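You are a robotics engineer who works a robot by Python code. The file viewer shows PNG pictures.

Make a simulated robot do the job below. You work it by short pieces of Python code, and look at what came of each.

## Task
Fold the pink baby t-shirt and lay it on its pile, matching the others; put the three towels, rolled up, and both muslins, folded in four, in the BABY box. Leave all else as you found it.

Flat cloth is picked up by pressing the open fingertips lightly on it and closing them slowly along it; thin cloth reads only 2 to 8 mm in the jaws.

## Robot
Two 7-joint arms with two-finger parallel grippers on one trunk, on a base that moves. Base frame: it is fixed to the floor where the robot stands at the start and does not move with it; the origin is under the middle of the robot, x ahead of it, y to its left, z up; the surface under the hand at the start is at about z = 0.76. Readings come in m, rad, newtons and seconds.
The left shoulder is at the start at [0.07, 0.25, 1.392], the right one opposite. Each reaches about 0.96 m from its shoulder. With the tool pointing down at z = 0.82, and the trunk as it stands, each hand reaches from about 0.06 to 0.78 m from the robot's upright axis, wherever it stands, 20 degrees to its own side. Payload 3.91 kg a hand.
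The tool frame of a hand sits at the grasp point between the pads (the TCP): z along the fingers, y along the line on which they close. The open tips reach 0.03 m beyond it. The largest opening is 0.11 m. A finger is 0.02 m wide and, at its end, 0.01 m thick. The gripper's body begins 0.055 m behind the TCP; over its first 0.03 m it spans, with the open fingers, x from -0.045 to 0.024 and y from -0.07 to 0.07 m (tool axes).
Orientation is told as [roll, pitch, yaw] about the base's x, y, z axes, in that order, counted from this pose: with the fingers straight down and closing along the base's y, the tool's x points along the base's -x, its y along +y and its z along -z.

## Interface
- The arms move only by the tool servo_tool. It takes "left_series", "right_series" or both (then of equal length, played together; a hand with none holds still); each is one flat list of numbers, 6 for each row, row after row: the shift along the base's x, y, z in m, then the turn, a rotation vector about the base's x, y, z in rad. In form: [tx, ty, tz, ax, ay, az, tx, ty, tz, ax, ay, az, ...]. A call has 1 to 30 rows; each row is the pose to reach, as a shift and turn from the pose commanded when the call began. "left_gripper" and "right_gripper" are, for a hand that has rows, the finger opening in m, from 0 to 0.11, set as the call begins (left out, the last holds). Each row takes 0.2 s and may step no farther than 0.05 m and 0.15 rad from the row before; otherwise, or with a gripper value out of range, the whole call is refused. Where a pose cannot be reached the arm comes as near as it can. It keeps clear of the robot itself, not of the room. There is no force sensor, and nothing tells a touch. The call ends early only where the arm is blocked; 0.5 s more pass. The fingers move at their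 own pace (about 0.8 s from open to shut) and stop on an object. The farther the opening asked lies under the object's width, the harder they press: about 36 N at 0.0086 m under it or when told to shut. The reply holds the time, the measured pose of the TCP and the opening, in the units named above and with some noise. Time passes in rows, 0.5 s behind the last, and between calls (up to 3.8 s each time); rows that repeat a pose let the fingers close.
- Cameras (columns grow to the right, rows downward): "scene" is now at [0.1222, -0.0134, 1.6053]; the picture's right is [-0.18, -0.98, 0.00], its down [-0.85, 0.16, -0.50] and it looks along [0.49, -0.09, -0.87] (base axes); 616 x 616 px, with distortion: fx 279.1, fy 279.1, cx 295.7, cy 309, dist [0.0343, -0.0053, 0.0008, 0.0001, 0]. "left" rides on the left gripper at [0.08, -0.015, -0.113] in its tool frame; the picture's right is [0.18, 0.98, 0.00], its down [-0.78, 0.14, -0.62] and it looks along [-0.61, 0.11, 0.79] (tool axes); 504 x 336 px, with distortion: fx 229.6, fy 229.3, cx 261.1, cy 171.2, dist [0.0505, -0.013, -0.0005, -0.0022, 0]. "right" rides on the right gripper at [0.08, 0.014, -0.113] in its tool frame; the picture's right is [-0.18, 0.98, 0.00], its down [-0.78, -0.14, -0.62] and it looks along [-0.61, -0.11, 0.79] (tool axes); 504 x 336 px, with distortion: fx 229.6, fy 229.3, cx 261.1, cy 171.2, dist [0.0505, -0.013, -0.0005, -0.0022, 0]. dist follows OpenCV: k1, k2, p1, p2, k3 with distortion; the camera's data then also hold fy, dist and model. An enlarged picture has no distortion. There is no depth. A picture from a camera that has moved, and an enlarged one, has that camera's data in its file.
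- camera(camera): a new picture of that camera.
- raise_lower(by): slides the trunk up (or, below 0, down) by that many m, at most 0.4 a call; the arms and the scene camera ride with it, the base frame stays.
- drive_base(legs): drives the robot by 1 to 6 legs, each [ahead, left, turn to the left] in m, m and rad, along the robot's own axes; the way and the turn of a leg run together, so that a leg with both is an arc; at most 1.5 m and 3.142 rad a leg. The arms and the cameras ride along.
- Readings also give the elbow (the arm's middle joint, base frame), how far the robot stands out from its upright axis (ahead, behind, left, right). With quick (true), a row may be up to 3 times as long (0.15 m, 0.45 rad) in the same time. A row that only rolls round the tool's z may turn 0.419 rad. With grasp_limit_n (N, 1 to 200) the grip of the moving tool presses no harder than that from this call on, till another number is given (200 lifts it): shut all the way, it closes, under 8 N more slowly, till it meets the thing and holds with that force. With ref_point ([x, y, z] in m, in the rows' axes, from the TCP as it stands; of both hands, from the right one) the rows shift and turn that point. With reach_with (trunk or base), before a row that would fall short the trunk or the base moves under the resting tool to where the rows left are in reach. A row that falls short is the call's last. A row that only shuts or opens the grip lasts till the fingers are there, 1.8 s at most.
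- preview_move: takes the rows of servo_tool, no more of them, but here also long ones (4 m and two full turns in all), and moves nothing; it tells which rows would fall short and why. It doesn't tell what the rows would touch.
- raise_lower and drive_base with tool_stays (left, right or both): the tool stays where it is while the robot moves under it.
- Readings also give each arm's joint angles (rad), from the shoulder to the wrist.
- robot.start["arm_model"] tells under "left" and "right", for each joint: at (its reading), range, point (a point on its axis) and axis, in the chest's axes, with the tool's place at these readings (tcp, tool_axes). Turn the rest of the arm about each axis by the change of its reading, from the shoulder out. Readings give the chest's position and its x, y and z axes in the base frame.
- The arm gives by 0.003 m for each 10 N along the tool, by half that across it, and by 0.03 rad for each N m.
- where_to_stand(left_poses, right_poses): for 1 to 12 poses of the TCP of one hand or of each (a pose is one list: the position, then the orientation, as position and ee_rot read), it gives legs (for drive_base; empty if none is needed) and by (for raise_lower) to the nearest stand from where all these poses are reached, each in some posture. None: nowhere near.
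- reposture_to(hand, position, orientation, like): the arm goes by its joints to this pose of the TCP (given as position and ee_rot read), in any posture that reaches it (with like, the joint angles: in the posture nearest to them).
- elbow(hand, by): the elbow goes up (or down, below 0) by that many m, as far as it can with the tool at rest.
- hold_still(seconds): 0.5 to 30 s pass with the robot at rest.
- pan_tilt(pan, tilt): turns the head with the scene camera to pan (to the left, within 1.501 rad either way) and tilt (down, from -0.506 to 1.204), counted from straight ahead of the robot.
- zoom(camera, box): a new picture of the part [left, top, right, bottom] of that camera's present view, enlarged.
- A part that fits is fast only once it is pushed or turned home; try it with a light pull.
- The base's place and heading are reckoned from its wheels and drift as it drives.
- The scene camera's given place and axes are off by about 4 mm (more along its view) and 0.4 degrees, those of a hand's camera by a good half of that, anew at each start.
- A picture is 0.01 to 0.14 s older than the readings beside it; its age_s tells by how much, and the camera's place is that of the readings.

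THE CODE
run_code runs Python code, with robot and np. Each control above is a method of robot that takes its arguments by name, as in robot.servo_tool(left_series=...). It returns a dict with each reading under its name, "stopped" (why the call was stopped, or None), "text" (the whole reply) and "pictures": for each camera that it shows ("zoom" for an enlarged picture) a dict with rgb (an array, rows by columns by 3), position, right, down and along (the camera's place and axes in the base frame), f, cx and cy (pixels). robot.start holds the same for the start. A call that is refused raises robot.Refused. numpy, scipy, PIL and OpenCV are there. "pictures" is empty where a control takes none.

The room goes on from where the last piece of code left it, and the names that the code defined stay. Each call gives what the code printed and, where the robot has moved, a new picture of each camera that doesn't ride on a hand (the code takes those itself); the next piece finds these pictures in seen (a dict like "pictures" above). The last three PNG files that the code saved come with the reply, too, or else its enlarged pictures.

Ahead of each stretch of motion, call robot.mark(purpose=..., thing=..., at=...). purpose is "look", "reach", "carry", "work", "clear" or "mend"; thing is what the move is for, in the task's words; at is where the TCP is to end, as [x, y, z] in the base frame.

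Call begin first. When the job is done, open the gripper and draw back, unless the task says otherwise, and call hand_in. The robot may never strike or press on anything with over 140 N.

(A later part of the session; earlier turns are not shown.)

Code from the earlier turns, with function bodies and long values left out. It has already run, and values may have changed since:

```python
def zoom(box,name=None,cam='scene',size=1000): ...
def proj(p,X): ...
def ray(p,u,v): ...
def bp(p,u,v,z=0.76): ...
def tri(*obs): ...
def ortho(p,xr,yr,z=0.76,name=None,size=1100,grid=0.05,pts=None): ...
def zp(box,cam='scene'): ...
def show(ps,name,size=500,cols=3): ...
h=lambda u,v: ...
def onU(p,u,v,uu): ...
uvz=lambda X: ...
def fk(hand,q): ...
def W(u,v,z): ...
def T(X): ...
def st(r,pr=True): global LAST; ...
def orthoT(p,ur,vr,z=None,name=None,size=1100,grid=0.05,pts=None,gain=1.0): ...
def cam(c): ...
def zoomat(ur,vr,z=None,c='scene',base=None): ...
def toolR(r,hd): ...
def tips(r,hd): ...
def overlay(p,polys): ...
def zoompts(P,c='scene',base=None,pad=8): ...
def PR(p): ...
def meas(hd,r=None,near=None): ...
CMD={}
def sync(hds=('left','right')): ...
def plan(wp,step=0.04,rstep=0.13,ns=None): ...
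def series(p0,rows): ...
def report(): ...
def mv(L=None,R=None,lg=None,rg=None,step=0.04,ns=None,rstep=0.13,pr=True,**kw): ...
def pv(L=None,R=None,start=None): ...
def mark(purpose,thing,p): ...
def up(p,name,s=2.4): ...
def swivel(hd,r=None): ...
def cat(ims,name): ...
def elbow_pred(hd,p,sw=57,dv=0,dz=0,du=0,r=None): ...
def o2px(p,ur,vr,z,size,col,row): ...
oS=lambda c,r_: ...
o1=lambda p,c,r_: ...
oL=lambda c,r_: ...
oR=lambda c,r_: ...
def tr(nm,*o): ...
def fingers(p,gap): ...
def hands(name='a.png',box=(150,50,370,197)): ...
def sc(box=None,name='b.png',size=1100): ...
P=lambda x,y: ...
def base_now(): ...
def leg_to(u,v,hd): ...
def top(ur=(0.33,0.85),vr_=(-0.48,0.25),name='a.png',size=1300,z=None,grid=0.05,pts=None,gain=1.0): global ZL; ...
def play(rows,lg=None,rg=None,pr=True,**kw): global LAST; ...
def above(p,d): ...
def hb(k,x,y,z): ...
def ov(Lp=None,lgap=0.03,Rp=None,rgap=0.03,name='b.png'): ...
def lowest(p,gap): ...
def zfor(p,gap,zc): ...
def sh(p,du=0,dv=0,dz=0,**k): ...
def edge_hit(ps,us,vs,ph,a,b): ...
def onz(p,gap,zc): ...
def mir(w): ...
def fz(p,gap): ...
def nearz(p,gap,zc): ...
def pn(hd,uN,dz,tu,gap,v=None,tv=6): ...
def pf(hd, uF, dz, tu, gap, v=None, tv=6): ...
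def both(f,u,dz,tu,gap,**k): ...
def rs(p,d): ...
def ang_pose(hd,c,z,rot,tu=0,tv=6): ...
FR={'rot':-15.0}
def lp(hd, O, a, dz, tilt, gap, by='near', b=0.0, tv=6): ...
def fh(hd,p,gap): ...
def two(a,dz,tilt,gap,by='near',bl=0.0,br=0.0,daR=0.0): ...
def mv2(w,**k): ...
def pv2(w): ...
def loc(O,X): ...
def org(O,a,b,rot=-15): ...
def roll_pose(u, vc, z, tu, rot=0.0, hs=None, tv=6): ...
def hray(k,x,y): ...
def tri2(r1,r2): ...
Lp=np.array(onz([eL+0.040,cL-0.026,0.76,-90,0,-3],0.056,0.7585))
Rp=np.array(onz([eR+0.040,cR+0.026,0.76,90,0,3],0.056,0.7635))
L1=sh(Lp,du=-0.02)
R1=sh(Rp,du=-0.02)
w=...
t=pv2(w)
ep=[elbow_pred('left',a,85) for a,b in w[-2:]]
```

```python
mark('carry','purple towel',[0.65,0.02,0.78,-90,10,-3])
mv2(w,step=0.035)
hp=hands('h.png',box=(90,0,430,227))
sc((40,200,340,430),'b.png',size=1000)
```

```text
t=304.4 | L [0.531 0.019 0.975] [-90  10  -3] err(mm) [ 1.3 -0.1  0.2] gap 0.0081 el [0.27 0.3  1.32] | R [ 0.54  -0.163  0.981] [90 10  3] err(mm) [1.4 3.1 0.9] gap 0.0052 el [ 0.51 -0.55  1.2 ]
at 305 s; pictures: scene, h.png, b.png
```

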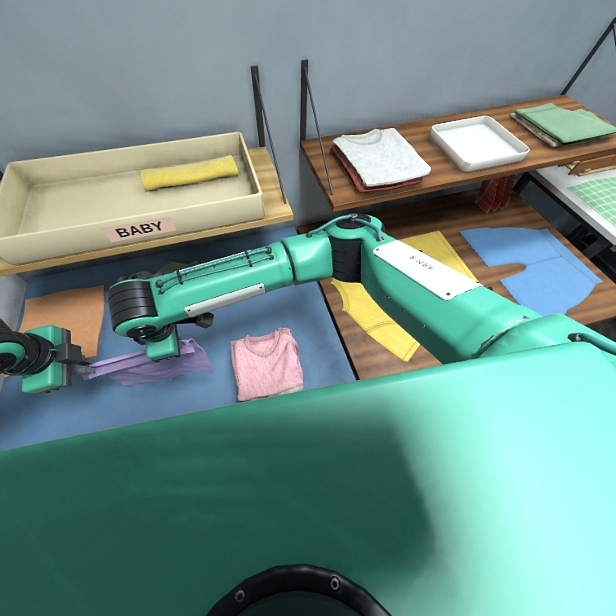

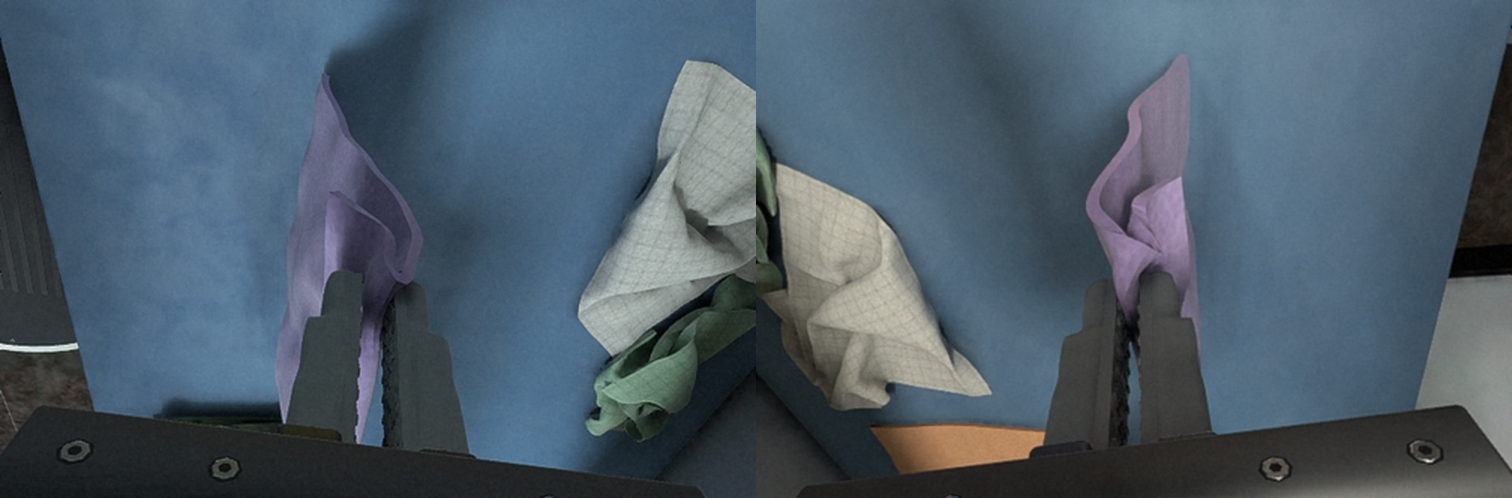

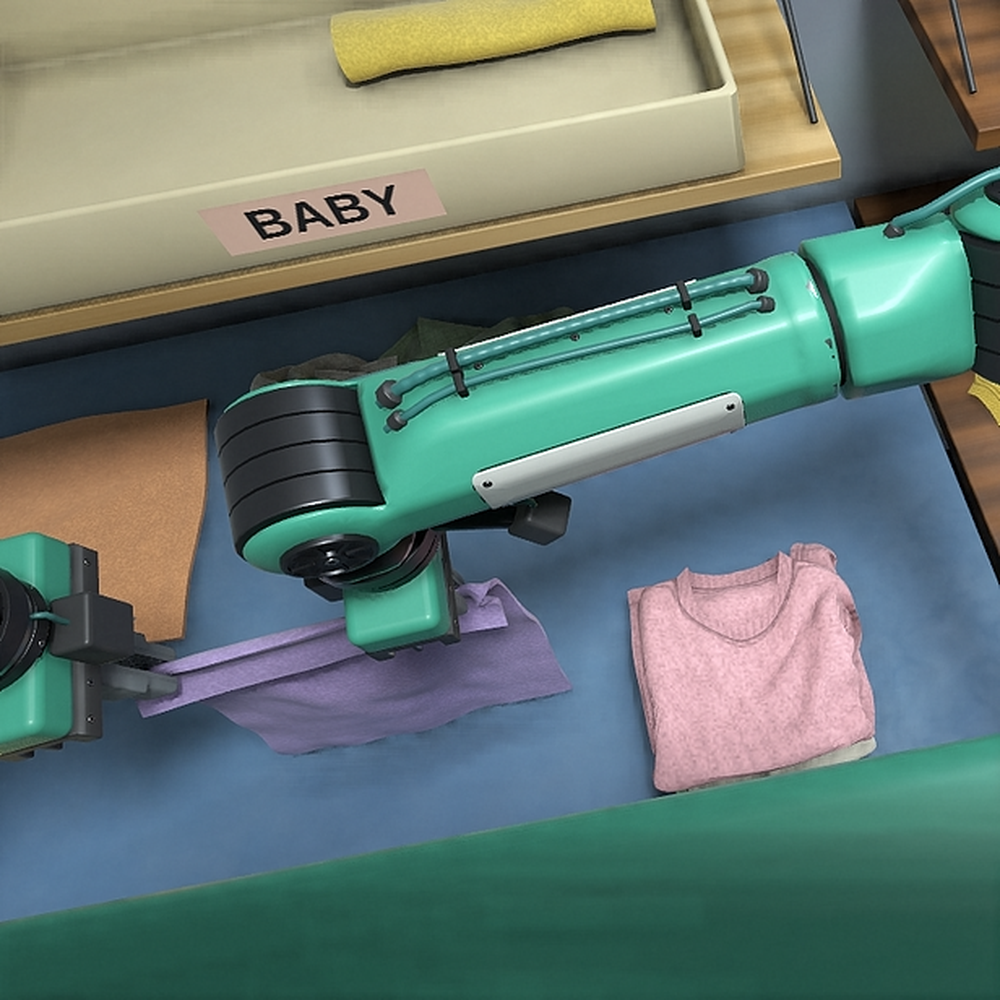

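```python
HS=0.0925
w=[roll_pose(0.475,-0.075,0.972,8,0,tv=3),roll_pose(0.487,-0.075,0.945,8,0,tv=3),roll_pose(0.56,-0.075,0.875,6,0,tv=3),roll_pose(0.635,-0.075,0.81,4,0,tv=3),roll_pose(0.658,-0.075,0.79,3,0,tv=3)]
t=pv2(w)
if 'every' in t:
    mv2(w,ns=[3,2,3,3,2])
    hp=hands('h.png')
    top((0.40,0.75),(-0.25,0.10),name='t.png',size=1100)
```

```text
every row is in reach
t=311.4 | L [0.659 0.018 0.79 ] [-90   3  -3] err(mm) [0.8 0.6 0.3] gap 0.0081 el [0.39 0.22 1.2 ] | R [ 0.667 -0.164  0.795] [90  3  3] err(mm) [-0.   1.  -0.1] gap 0.0052 el [ 0.47 -0.47  1.15]
at 311 s; pictures: scene, h.png, t.png
```

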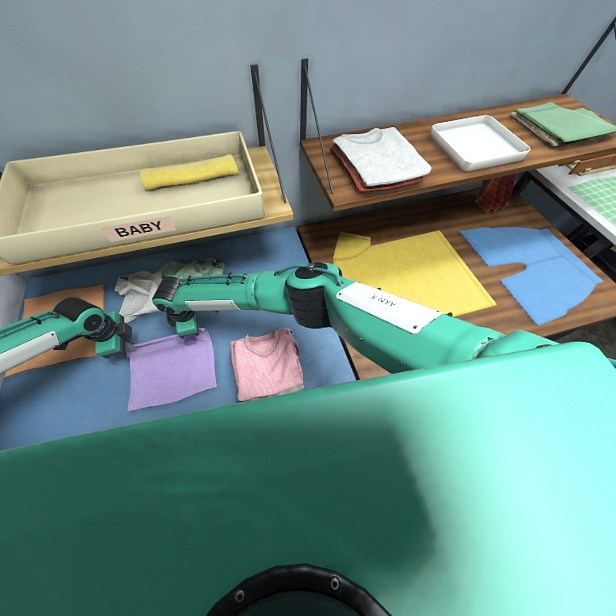

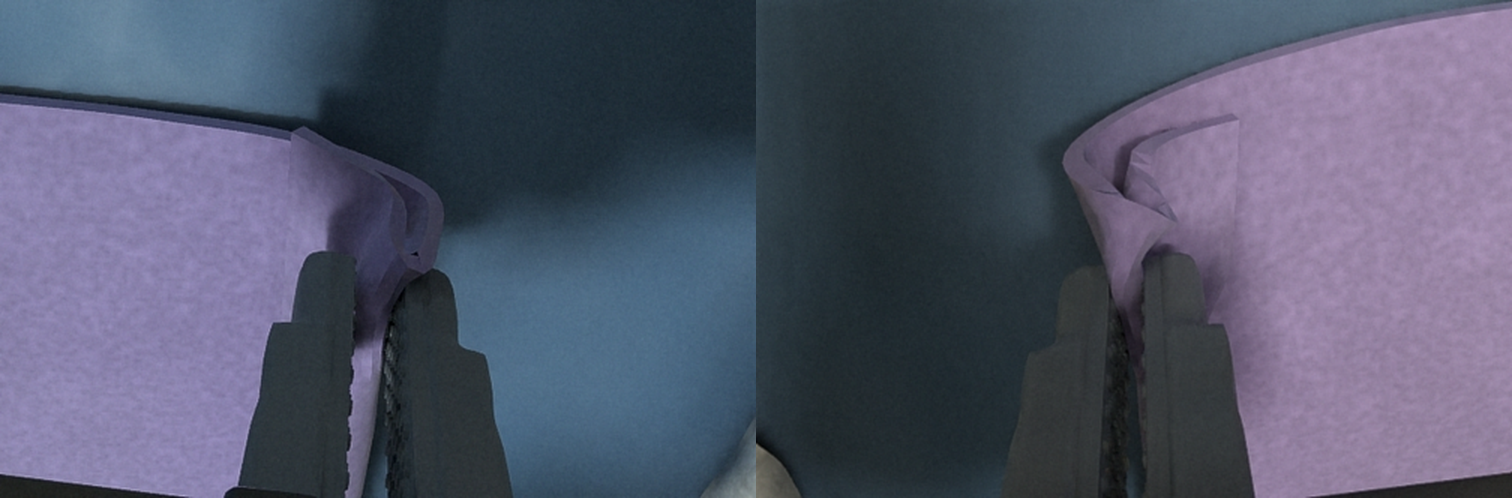

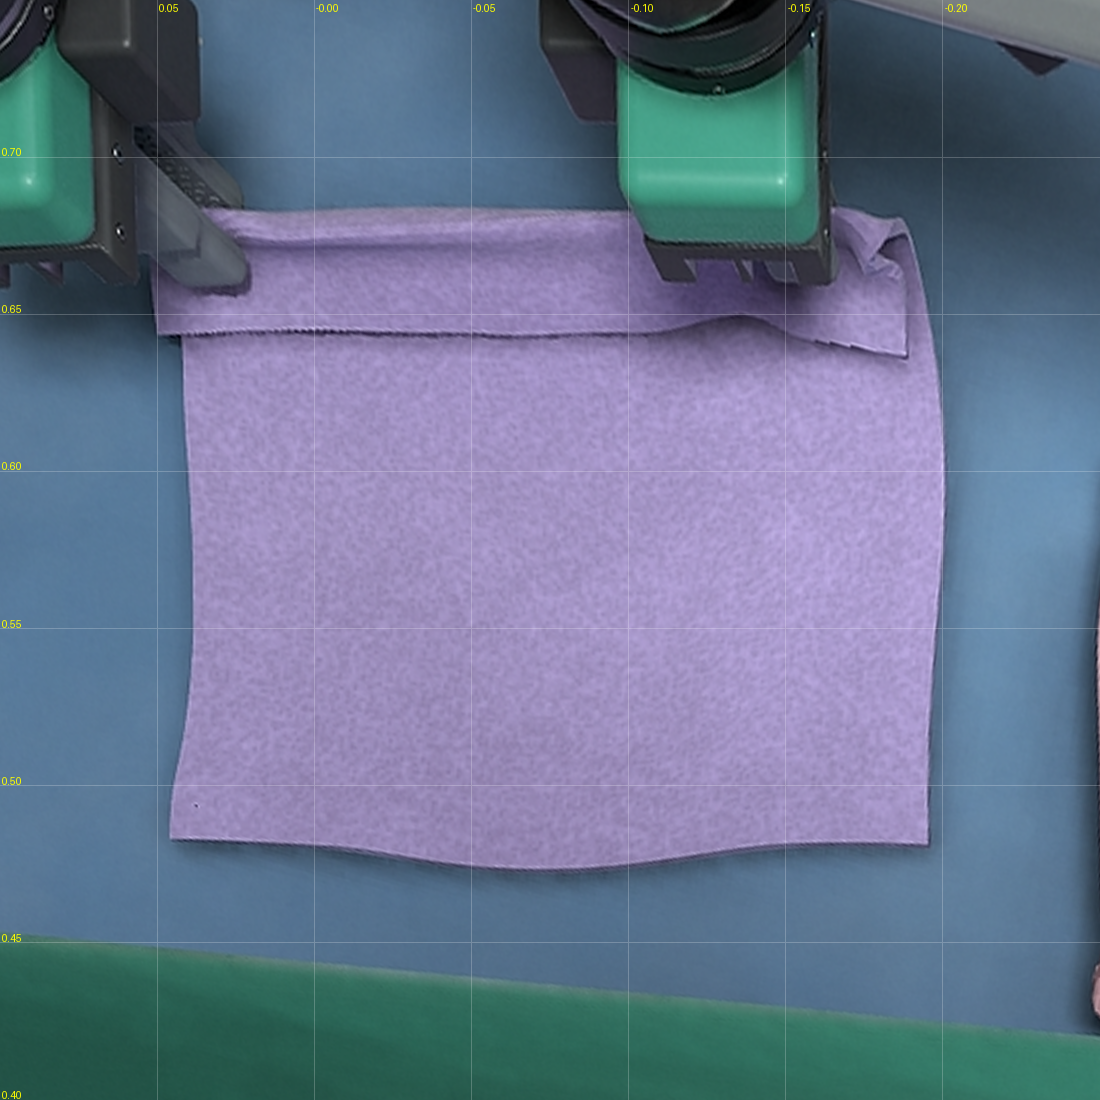

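```python
w=[roll_pose(0.649,-0.075,0.795,7,0,tv=3),roll_pose(0.635,-0.075,0.793,15,0,tv=3),roll_pose(0.622,-0.075,0.786,24,0,tv=3),roll_pose(0.613,-0.075,0.779,32,0,tv=3)]
mark('work','purple towel',w[-1][0])
mv2(w,ns=[1,2,2,2])
hp=hands('h.png')
top((0.42,0.77),(-0.25,0.10),name='t.png',size=1100)
```

```text
t=313.3 | L [0.614 0.017 0.779] [-90  32  -3] err(mm) [ 0.8 -0.3 -0.1] gap 0.0081 el [0.31 0.26 1.19] | R [ 0.622 -0.164  0.785] [90 32  3] err(mm) [-0.3  0.7  0.5] gap 0.0052 el [ 0.47 -0.51  1.14]
at 313 s; pictures: scene, h.png, t.png
```

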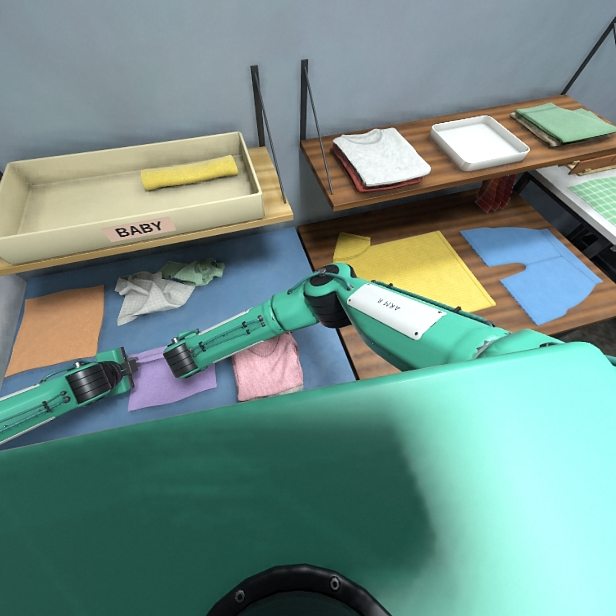

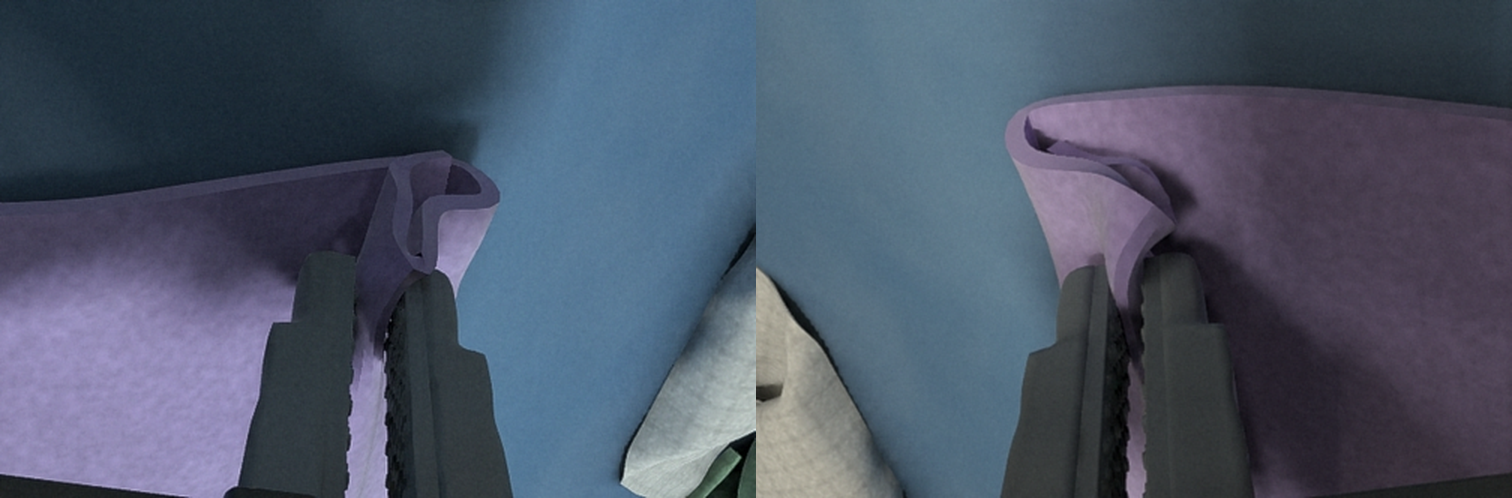

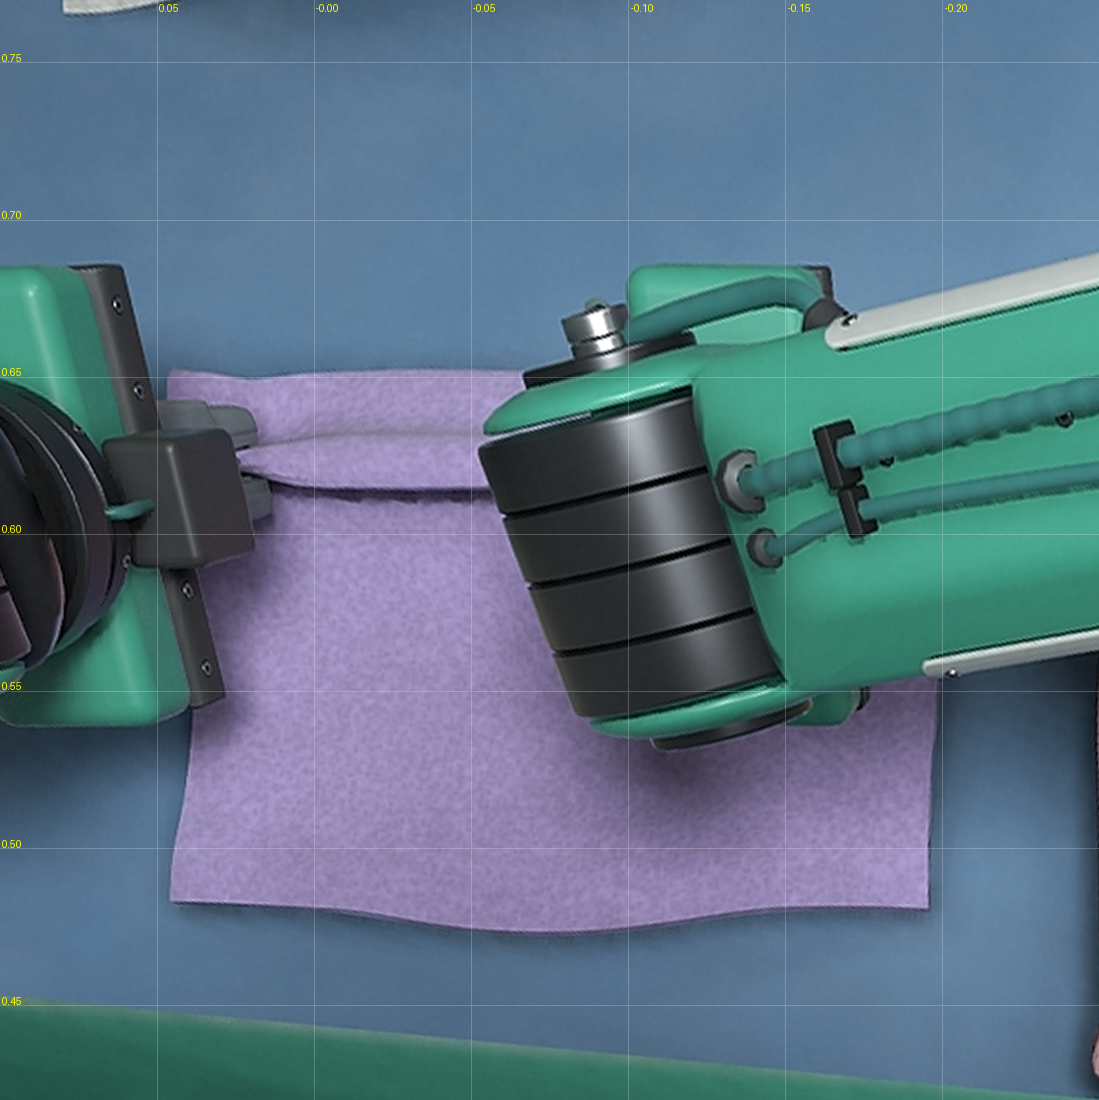

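```python
FR['rot']=0.0
OL=(0.648,0.017); OR=(0.657,-0.166)
def two(a,dz,tilt,gap,by='near',bl=0.0,br=0.0,daR=0.0,tv=5):
    return lp('left',OL,a,dz,tilt,gap,by,bl,tv), lp('right',OR,a+daR,dz,tilt,gap,by,br,tv)
print(fh('left',CMD['left'],0.008))
w=[two(-0.056,0.003,30,0.034),two(-0.064,0.008,24,0.034),two(-0.058,0.030,10,0.034),two(-0.026,0.032,-8,0.034)]
t=pv2(w+[two(-0.019,0.008,-17,0.034)])
mark('reach','purple towel',w[-1][0])
mv2(w,lg=0.034,rg=0.034,ns=[1,1,2,3])
hp=hands('h.png')
top((0.42,0.77),(-0.25,0.10),name='t.png',size=1100)
```

```text
[0.0074, 0.0169]
right hand would fall short: row 5 (row 5: the arm would meet the robot's body; short by 0.03 m and 0.157 rad; the last pose is in reach with the trunk moved by -0.1 m; with reach_with the robot looks for a place from which the rows are in reach)
t=315.4 | L [0.64  0.017 0.795] [-90  -8  -5] err(mm) [ 0.7 -0.4  0.5] gap 0.0340 el [0.41 0.21 1.21] | R [ 0.646 -0.165  0.801] [90 -7  5] err(mm) [-2.2  1.3  0.8] gap 0.0340 el [ 0.47 -0.47  1.15]
at 315 s; pictures: scene, h.png, t.png
```

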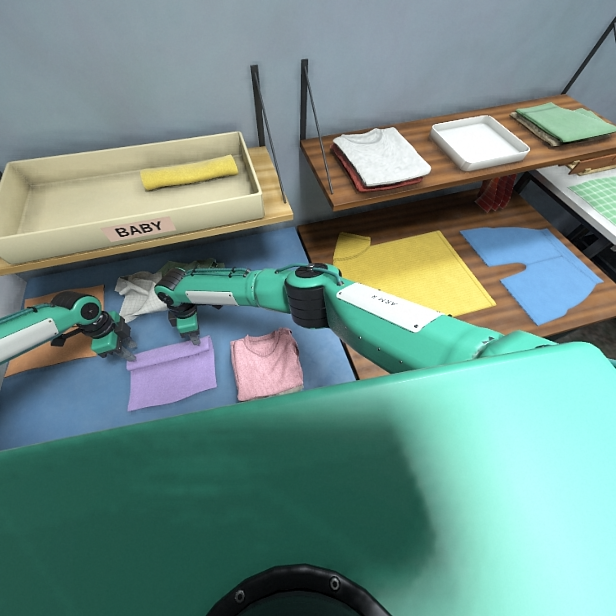

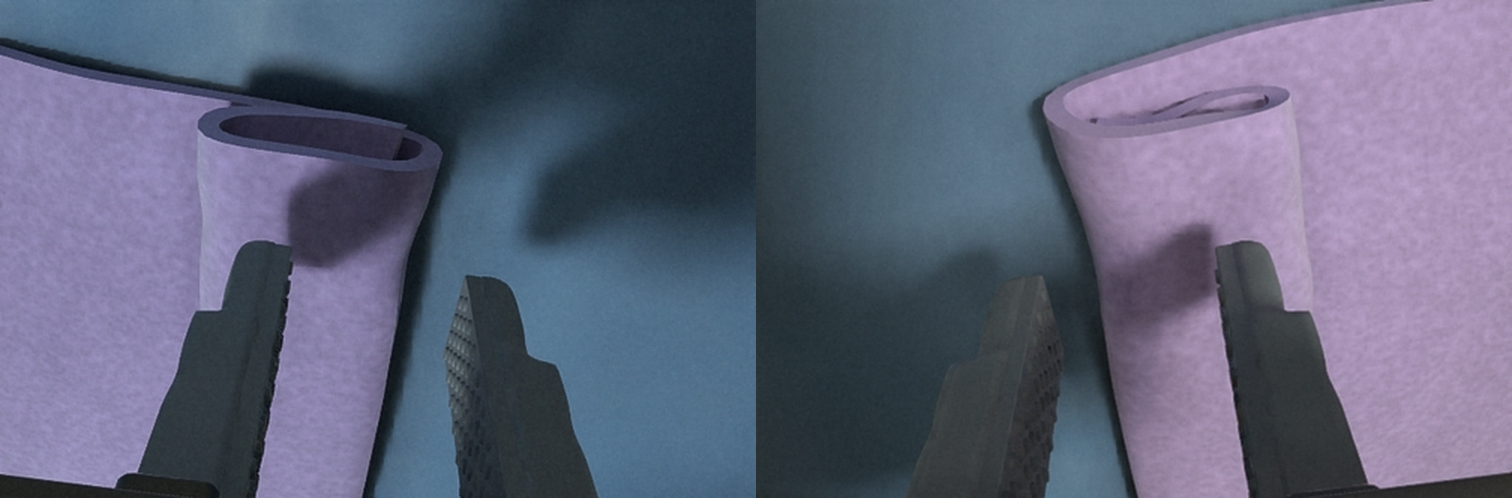

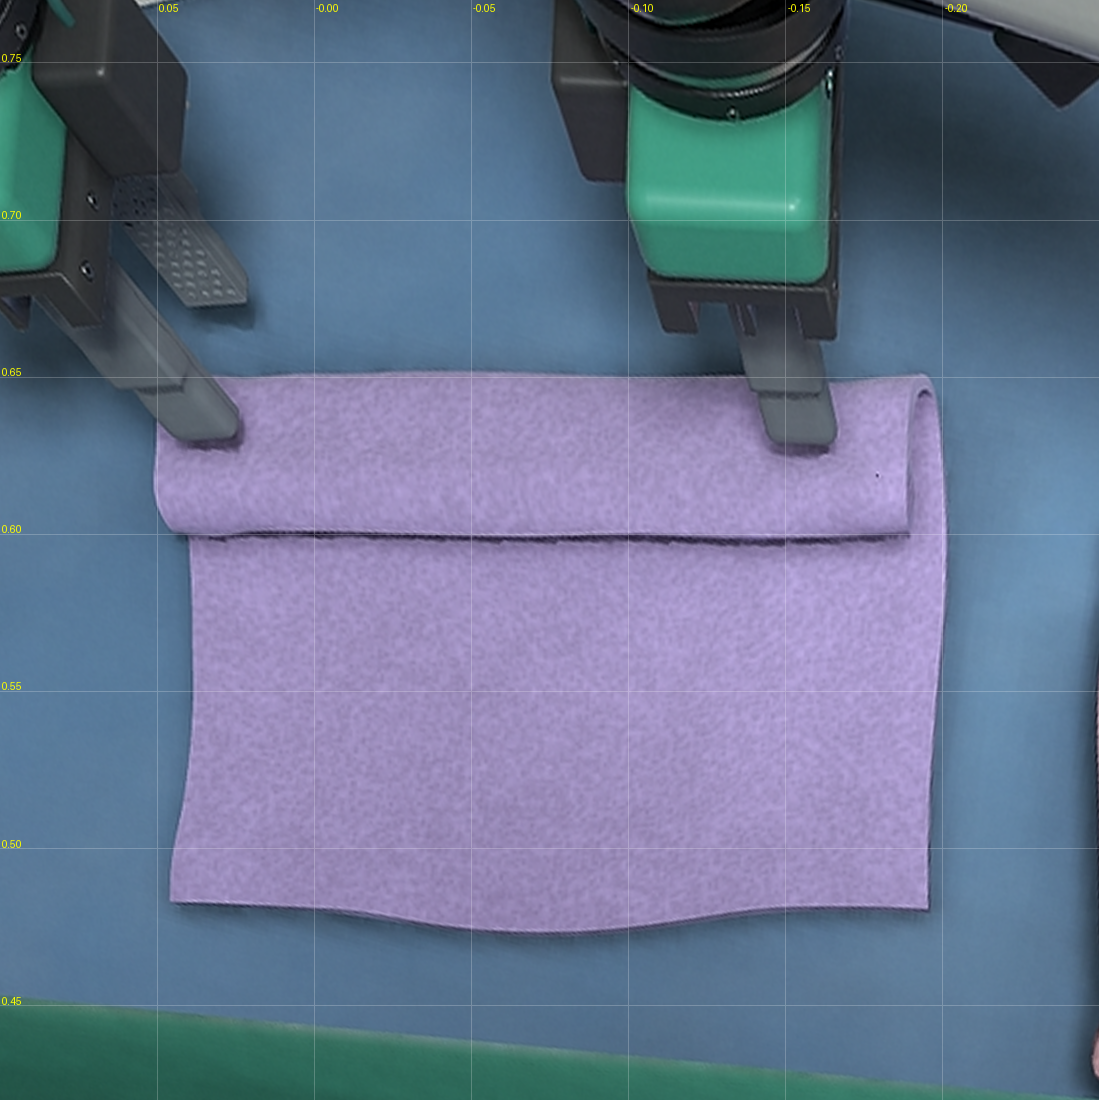

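```python
r=robot.drive_base(legs=[leg_to(0.10,-0.335,0.15)],tool_stays='both'); LAST=r; report(); sync(); print(r['stopped'], base_now())
hp=hands('h.png')
```

```text
t=318.2 | L [0.639 0.02  0.794] [-90  -8  -5] err(mm) [-0.1  2.7 -0.5] gap 0.0340 el [0.37 0.19 1.17] | R [ 0.646 -0.163  0.801] [90 -7  5] err(mm) [-1.9  2.9  0.6] gap 0.0340 el [ 0.54 -0.51  1.15] 
None (np.float64(0.10037009348422822), np.float64(-0.33333930811407064), 0.15300000000000002)
at 318 s; pictures: scene, h.png
```

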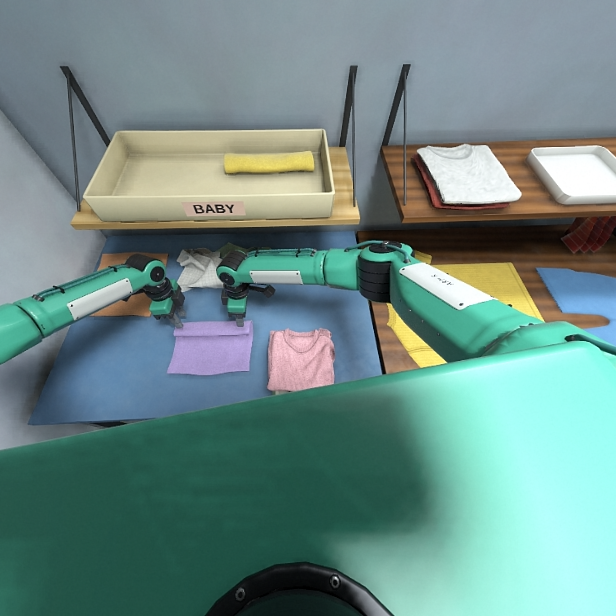

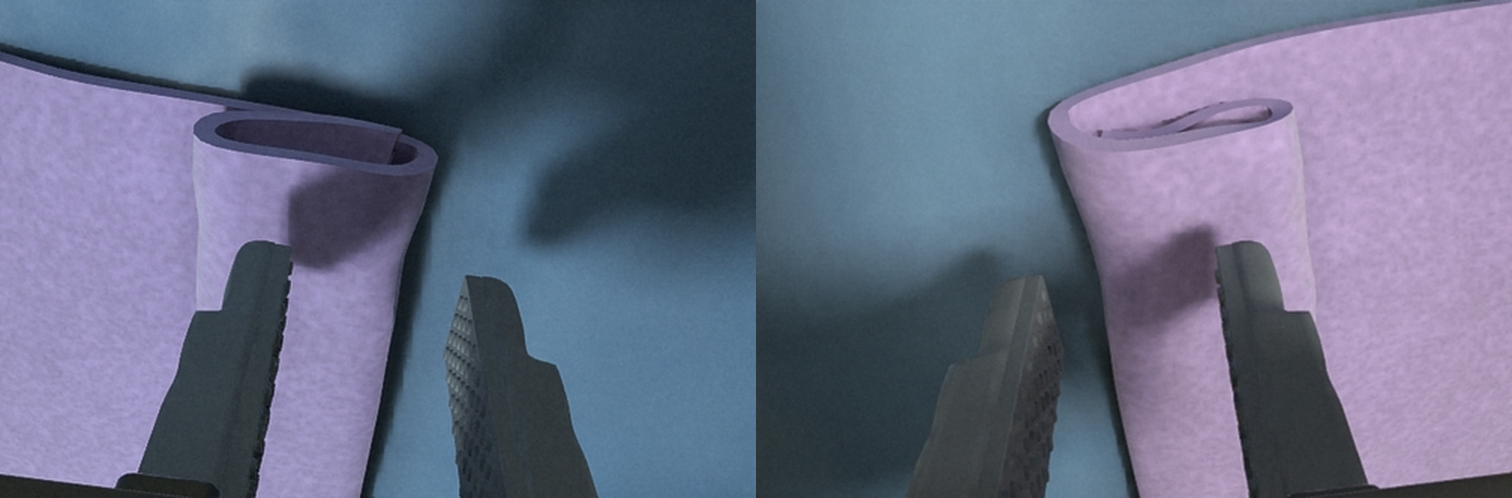

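```python
cl=hb(0,404,250,0.765); cr=hb(1,1095,250,0.769); el_=hb(0,437,157,0.765); er_=hb(1,1048,120,0.769); print(cl,el_,cr,er_)
OL=(cl[0]+0.001,el_[1]-0.027); OR=(cr[0]+0.001,er_[1]+0.028); print(OL,OR)
def pinch_crease(dz1,dz2,t1,t2,a=-0.018):
    w=[two(a,dz1+0.016,t1+2,0.034),two(a,dz1,t1,0.034)]; w2=[two(a-0.001,dz2,t2,0.013)]
    t=pv2(w+w2)
    if 'every' not in t: return False
    mv2(w,ns=[1,2],pr=False)
    mark('work',THING,w2[-1][0])
    mv2(w2,lg=0.0,rg=0.0,ns=[8],grasp_limit_n=7)
    return True
THING='purple towel'
pinch_crease(0.008,0.0055,-17,-19)
hp=hands('h.png')
```

```text
[0.6412363  0.01695243 0.765     ] [0.64369887 0.04096389 0.765     ] [ 0.65258732 -0.15901464  0.769     ] [ 0.65594342 -0.19189156  0.769     ]
(np.float64(0.6422362971273783), np.float64(0.013963890907161425)) (np.float64(0.6535873212529546), np.float64(-0.16389155682759))
every row is in reach
t=321.3 | L [0.63  0.013 0.768] [-90 -19  -5] err(mm) [ 0.2 -0.8  0.5] gap 0.0067 el [0.39 0.15 1.15] | R [ 0.64  -0.165  0.774] [ 90 -19   5] err(mm) [-0.5 -0.6  0. ] gap 0.0041 el [ 0.52 -0.47  1.13]
at 321 s; pictures: scene, h.png
```

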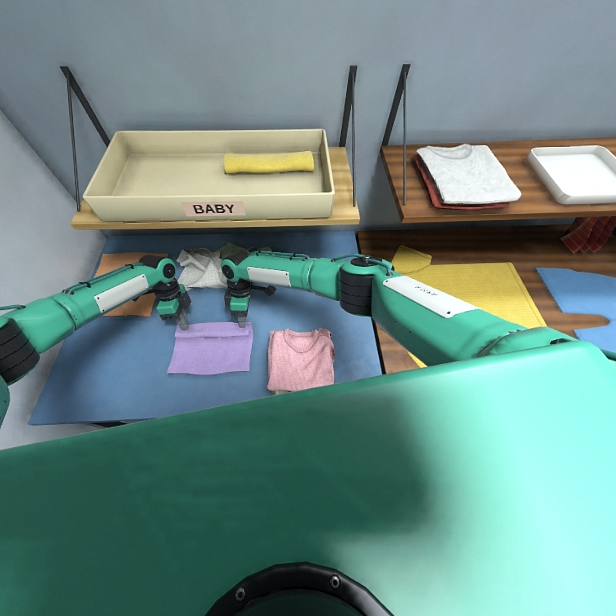

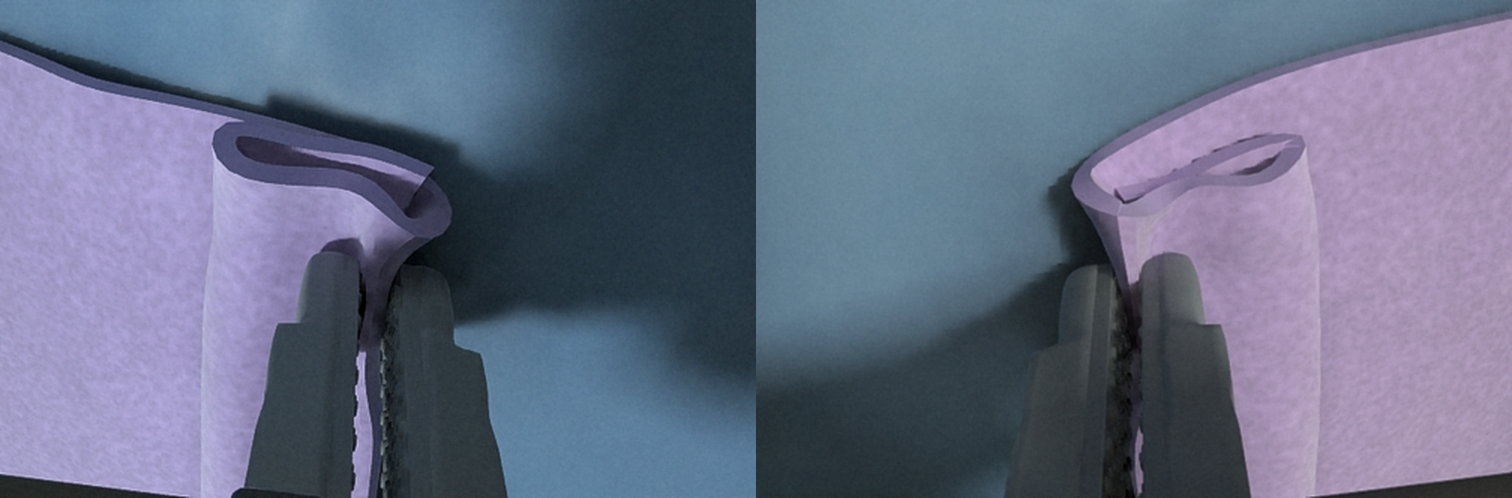

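```python
def flip(aend,hgt,tend=44):
    k2=dict(bl=0.002,br=-0.002); a0=-0.019; f=lambda x:a0+(aend-a0)*x
    w=[two(f(0.11),hgt*0.65,-9,0.005,bl=0.001,br=-0.001),two(f(0.35),hgt,7,0.005,**k2),two(f(0.60),hgt*0.95,21,0.005,**k2),two(f(0.83),hgt*0.70,34,0.005,**k2),two(aend,0.0105,tend,0.005,**k2)]
    t=pv2(w)
    if 'every' not in t: return False
    mark('work',THING,w[-1][0])
    mv2(w,ns=[2,2,2,2,2],grasp_limit_n=15); return True
flip(-0.110,0.029)
hp=hands('h.png')
top((0.42,0.77),(-0.25,0.10),name='t.png',size=1100)
```

```text
every row is in reach
t=323.9 | L [0.534 0.015 0.784] [-90  44  -6] err(mm) [-0.5 -1.2  0.7] gap 0.0041 el [0.17 0.26 1.14] | R [ 0.545 -0.165  0.789] [90 44  6] err(mm) [-0.8  0.6 -0. ] gap 0.0044 el [ 0.51 -0.5   1.11]
at 324 s; pictures: scene, h.png, t.png
```

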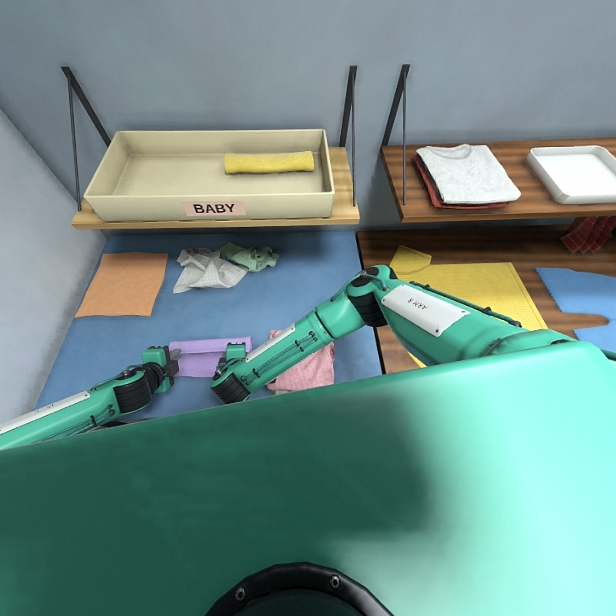

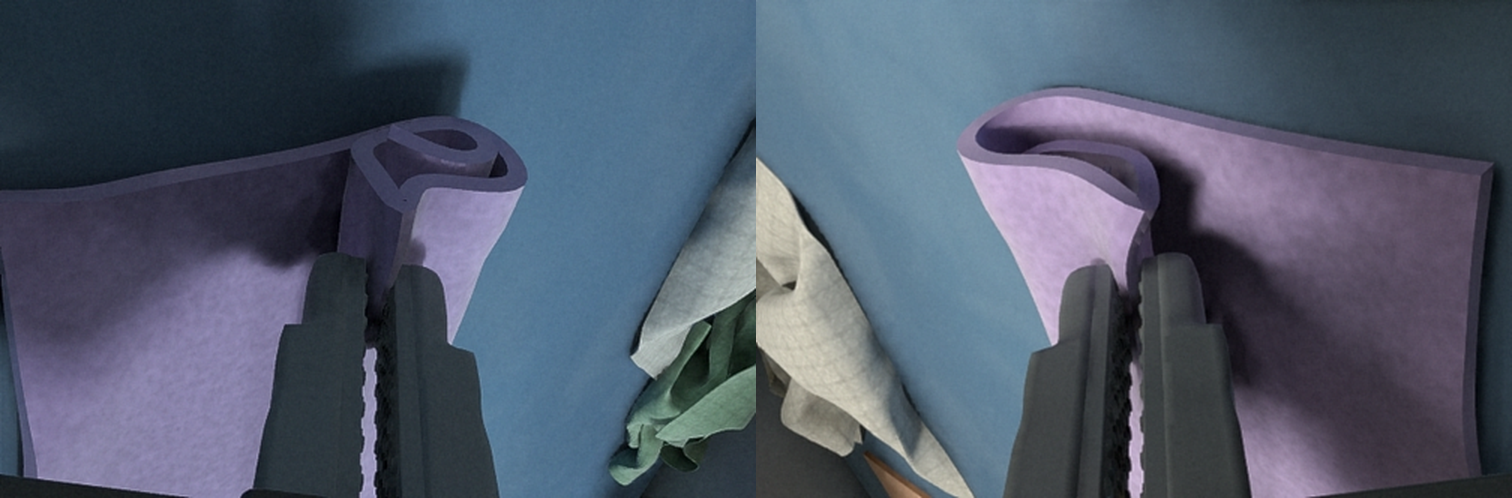

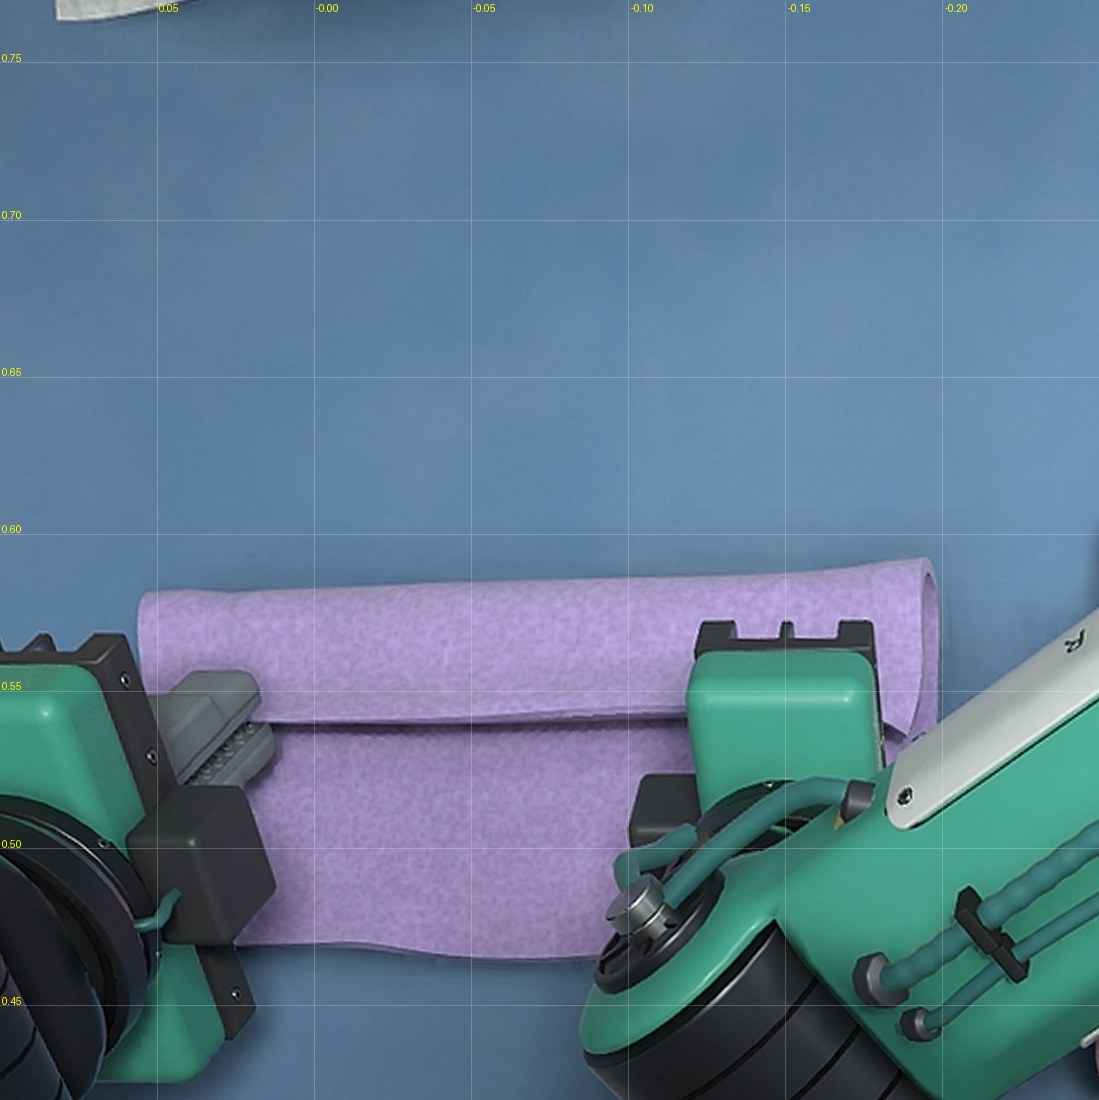

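```python
def regrip(aend,anext,tilt=-17,daR=0.0):
    w=[two(aend-0.007,0.008,41,0.034),two(aend-0.008,0.034,20,0.034),two(anext,0.034,tilt,0.034,daR=daR)]
    t=pv2(w)
    if 'every' not in t: return False
    mark('reach',THING,w[-1][0])
    mv2(w,lg=0.034,rg=0.034,ns=[1,3,5]); return True
regrip(-0.110,-0.086,daR=0.004)
hp=hands('h.png')
top((0.42,0.77),(-0.25,0.10),name='t.png',size=1100)
```

```text
every row is in reach
t=326.7 | L [0.572 0.014 0.794] [-90 -17  -5] err(mm) [-0.2 -0.3  0.4] gap 0.0340 el [0.35 0.2  1.17] | R [ 0.589 -0.164  0.799] [ 90 -17   5] err(mm) [ 1.  -0.5 -0.6] gap 0.0344 el [ 0.54 -0.52  1.14]
at 327 s; pictures: scene, h.png, t.png
```

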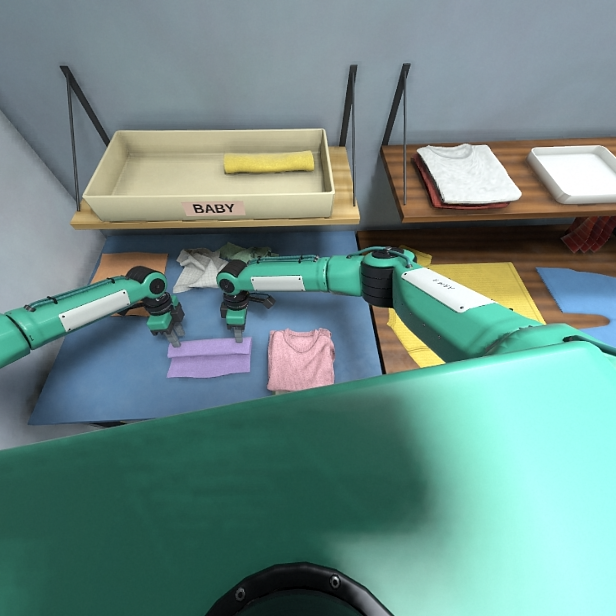

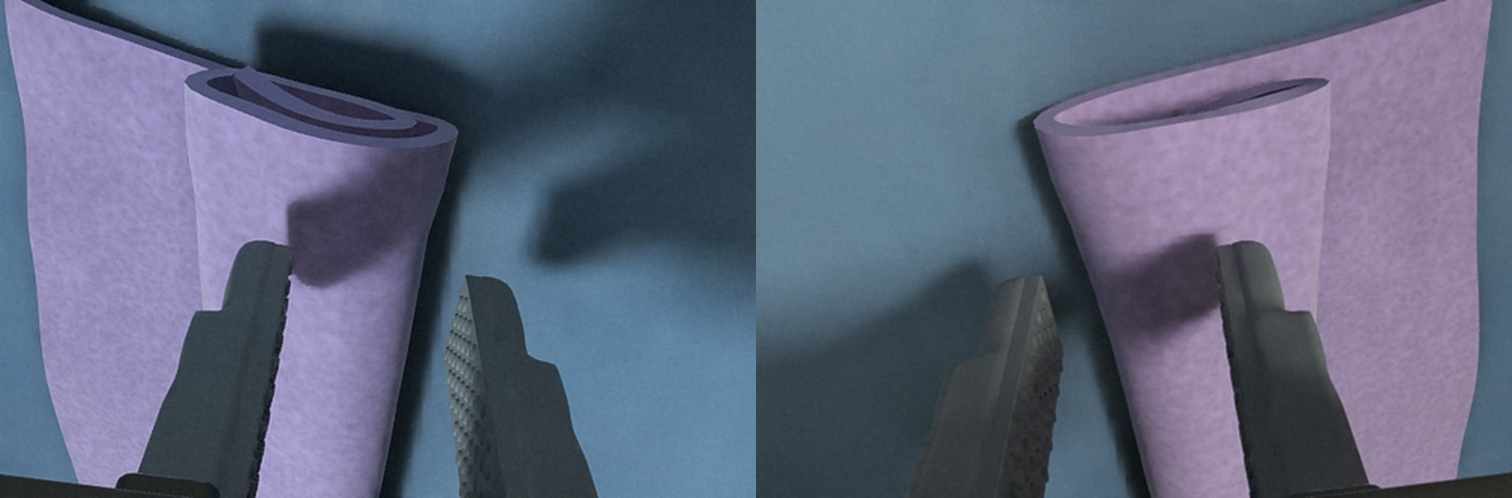

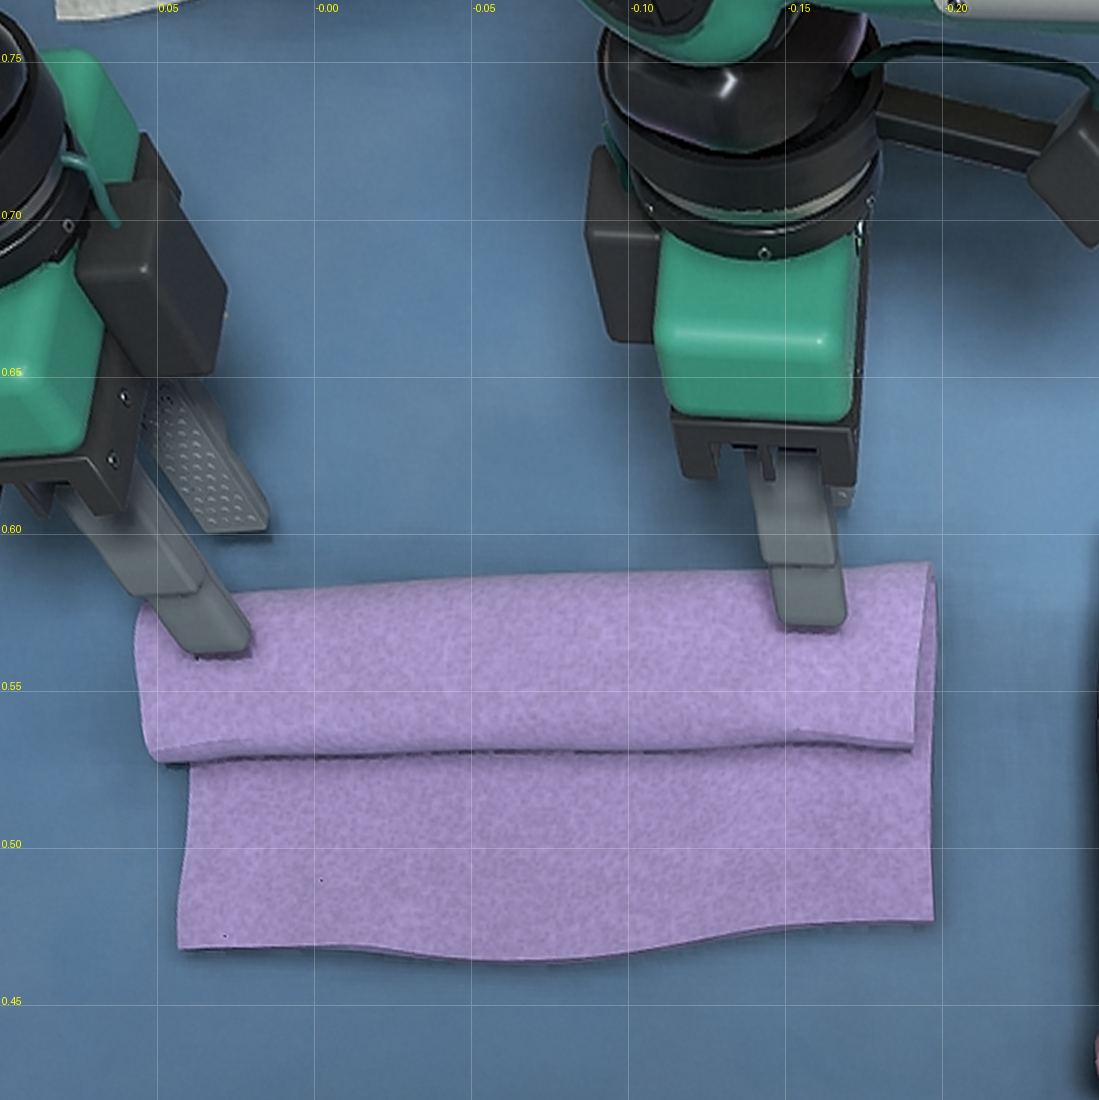

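```python
cl=hb(0,424,250,0.767); cr=hb(1,1092,250,0.771); el_=hb(0,458,133,0.767); er_=hb(1,1034,125,0.771); print(cl,el_,cr,er_)
OL=(cl[0]+0.001,el_[1]-0.028); OR=(cr[0]+0.001,er_[1]+0.030); print(OL,OR)
pinch_crease(0.0115,0.0075,-21,-21,a=-0.019)
hp=hands('h.png')
```

```text
[0.57527275 0.01356774 0.767     ] [0.57649645 0.04210088 0.767     ] [ 0.59156837 -0.16285353  0.771     ] [ 0.59722752 -0.19470201  0.771     ]
(np.float64(0.576272746577104), np.float64(0.014100875751853498)) (np.float64(0.5925683686054123), np.float64(-0.16470201455779285))
every row is in reach
t=330.2 | L [0.563 0.012 0.772] [-90 -21  -5] err(mm) [ 0.4 -1.8  2.1] gap 0.0141 el [0.36 0.19 1.16] | R [ 0.58  -0.164  0.776] [ 90 -21   5] err(mm) [1.  0.2 0.5] gap 0.0078 el [ 0.53 -0.5   1.12]
at 330 s; pictures: scene, h.png
```

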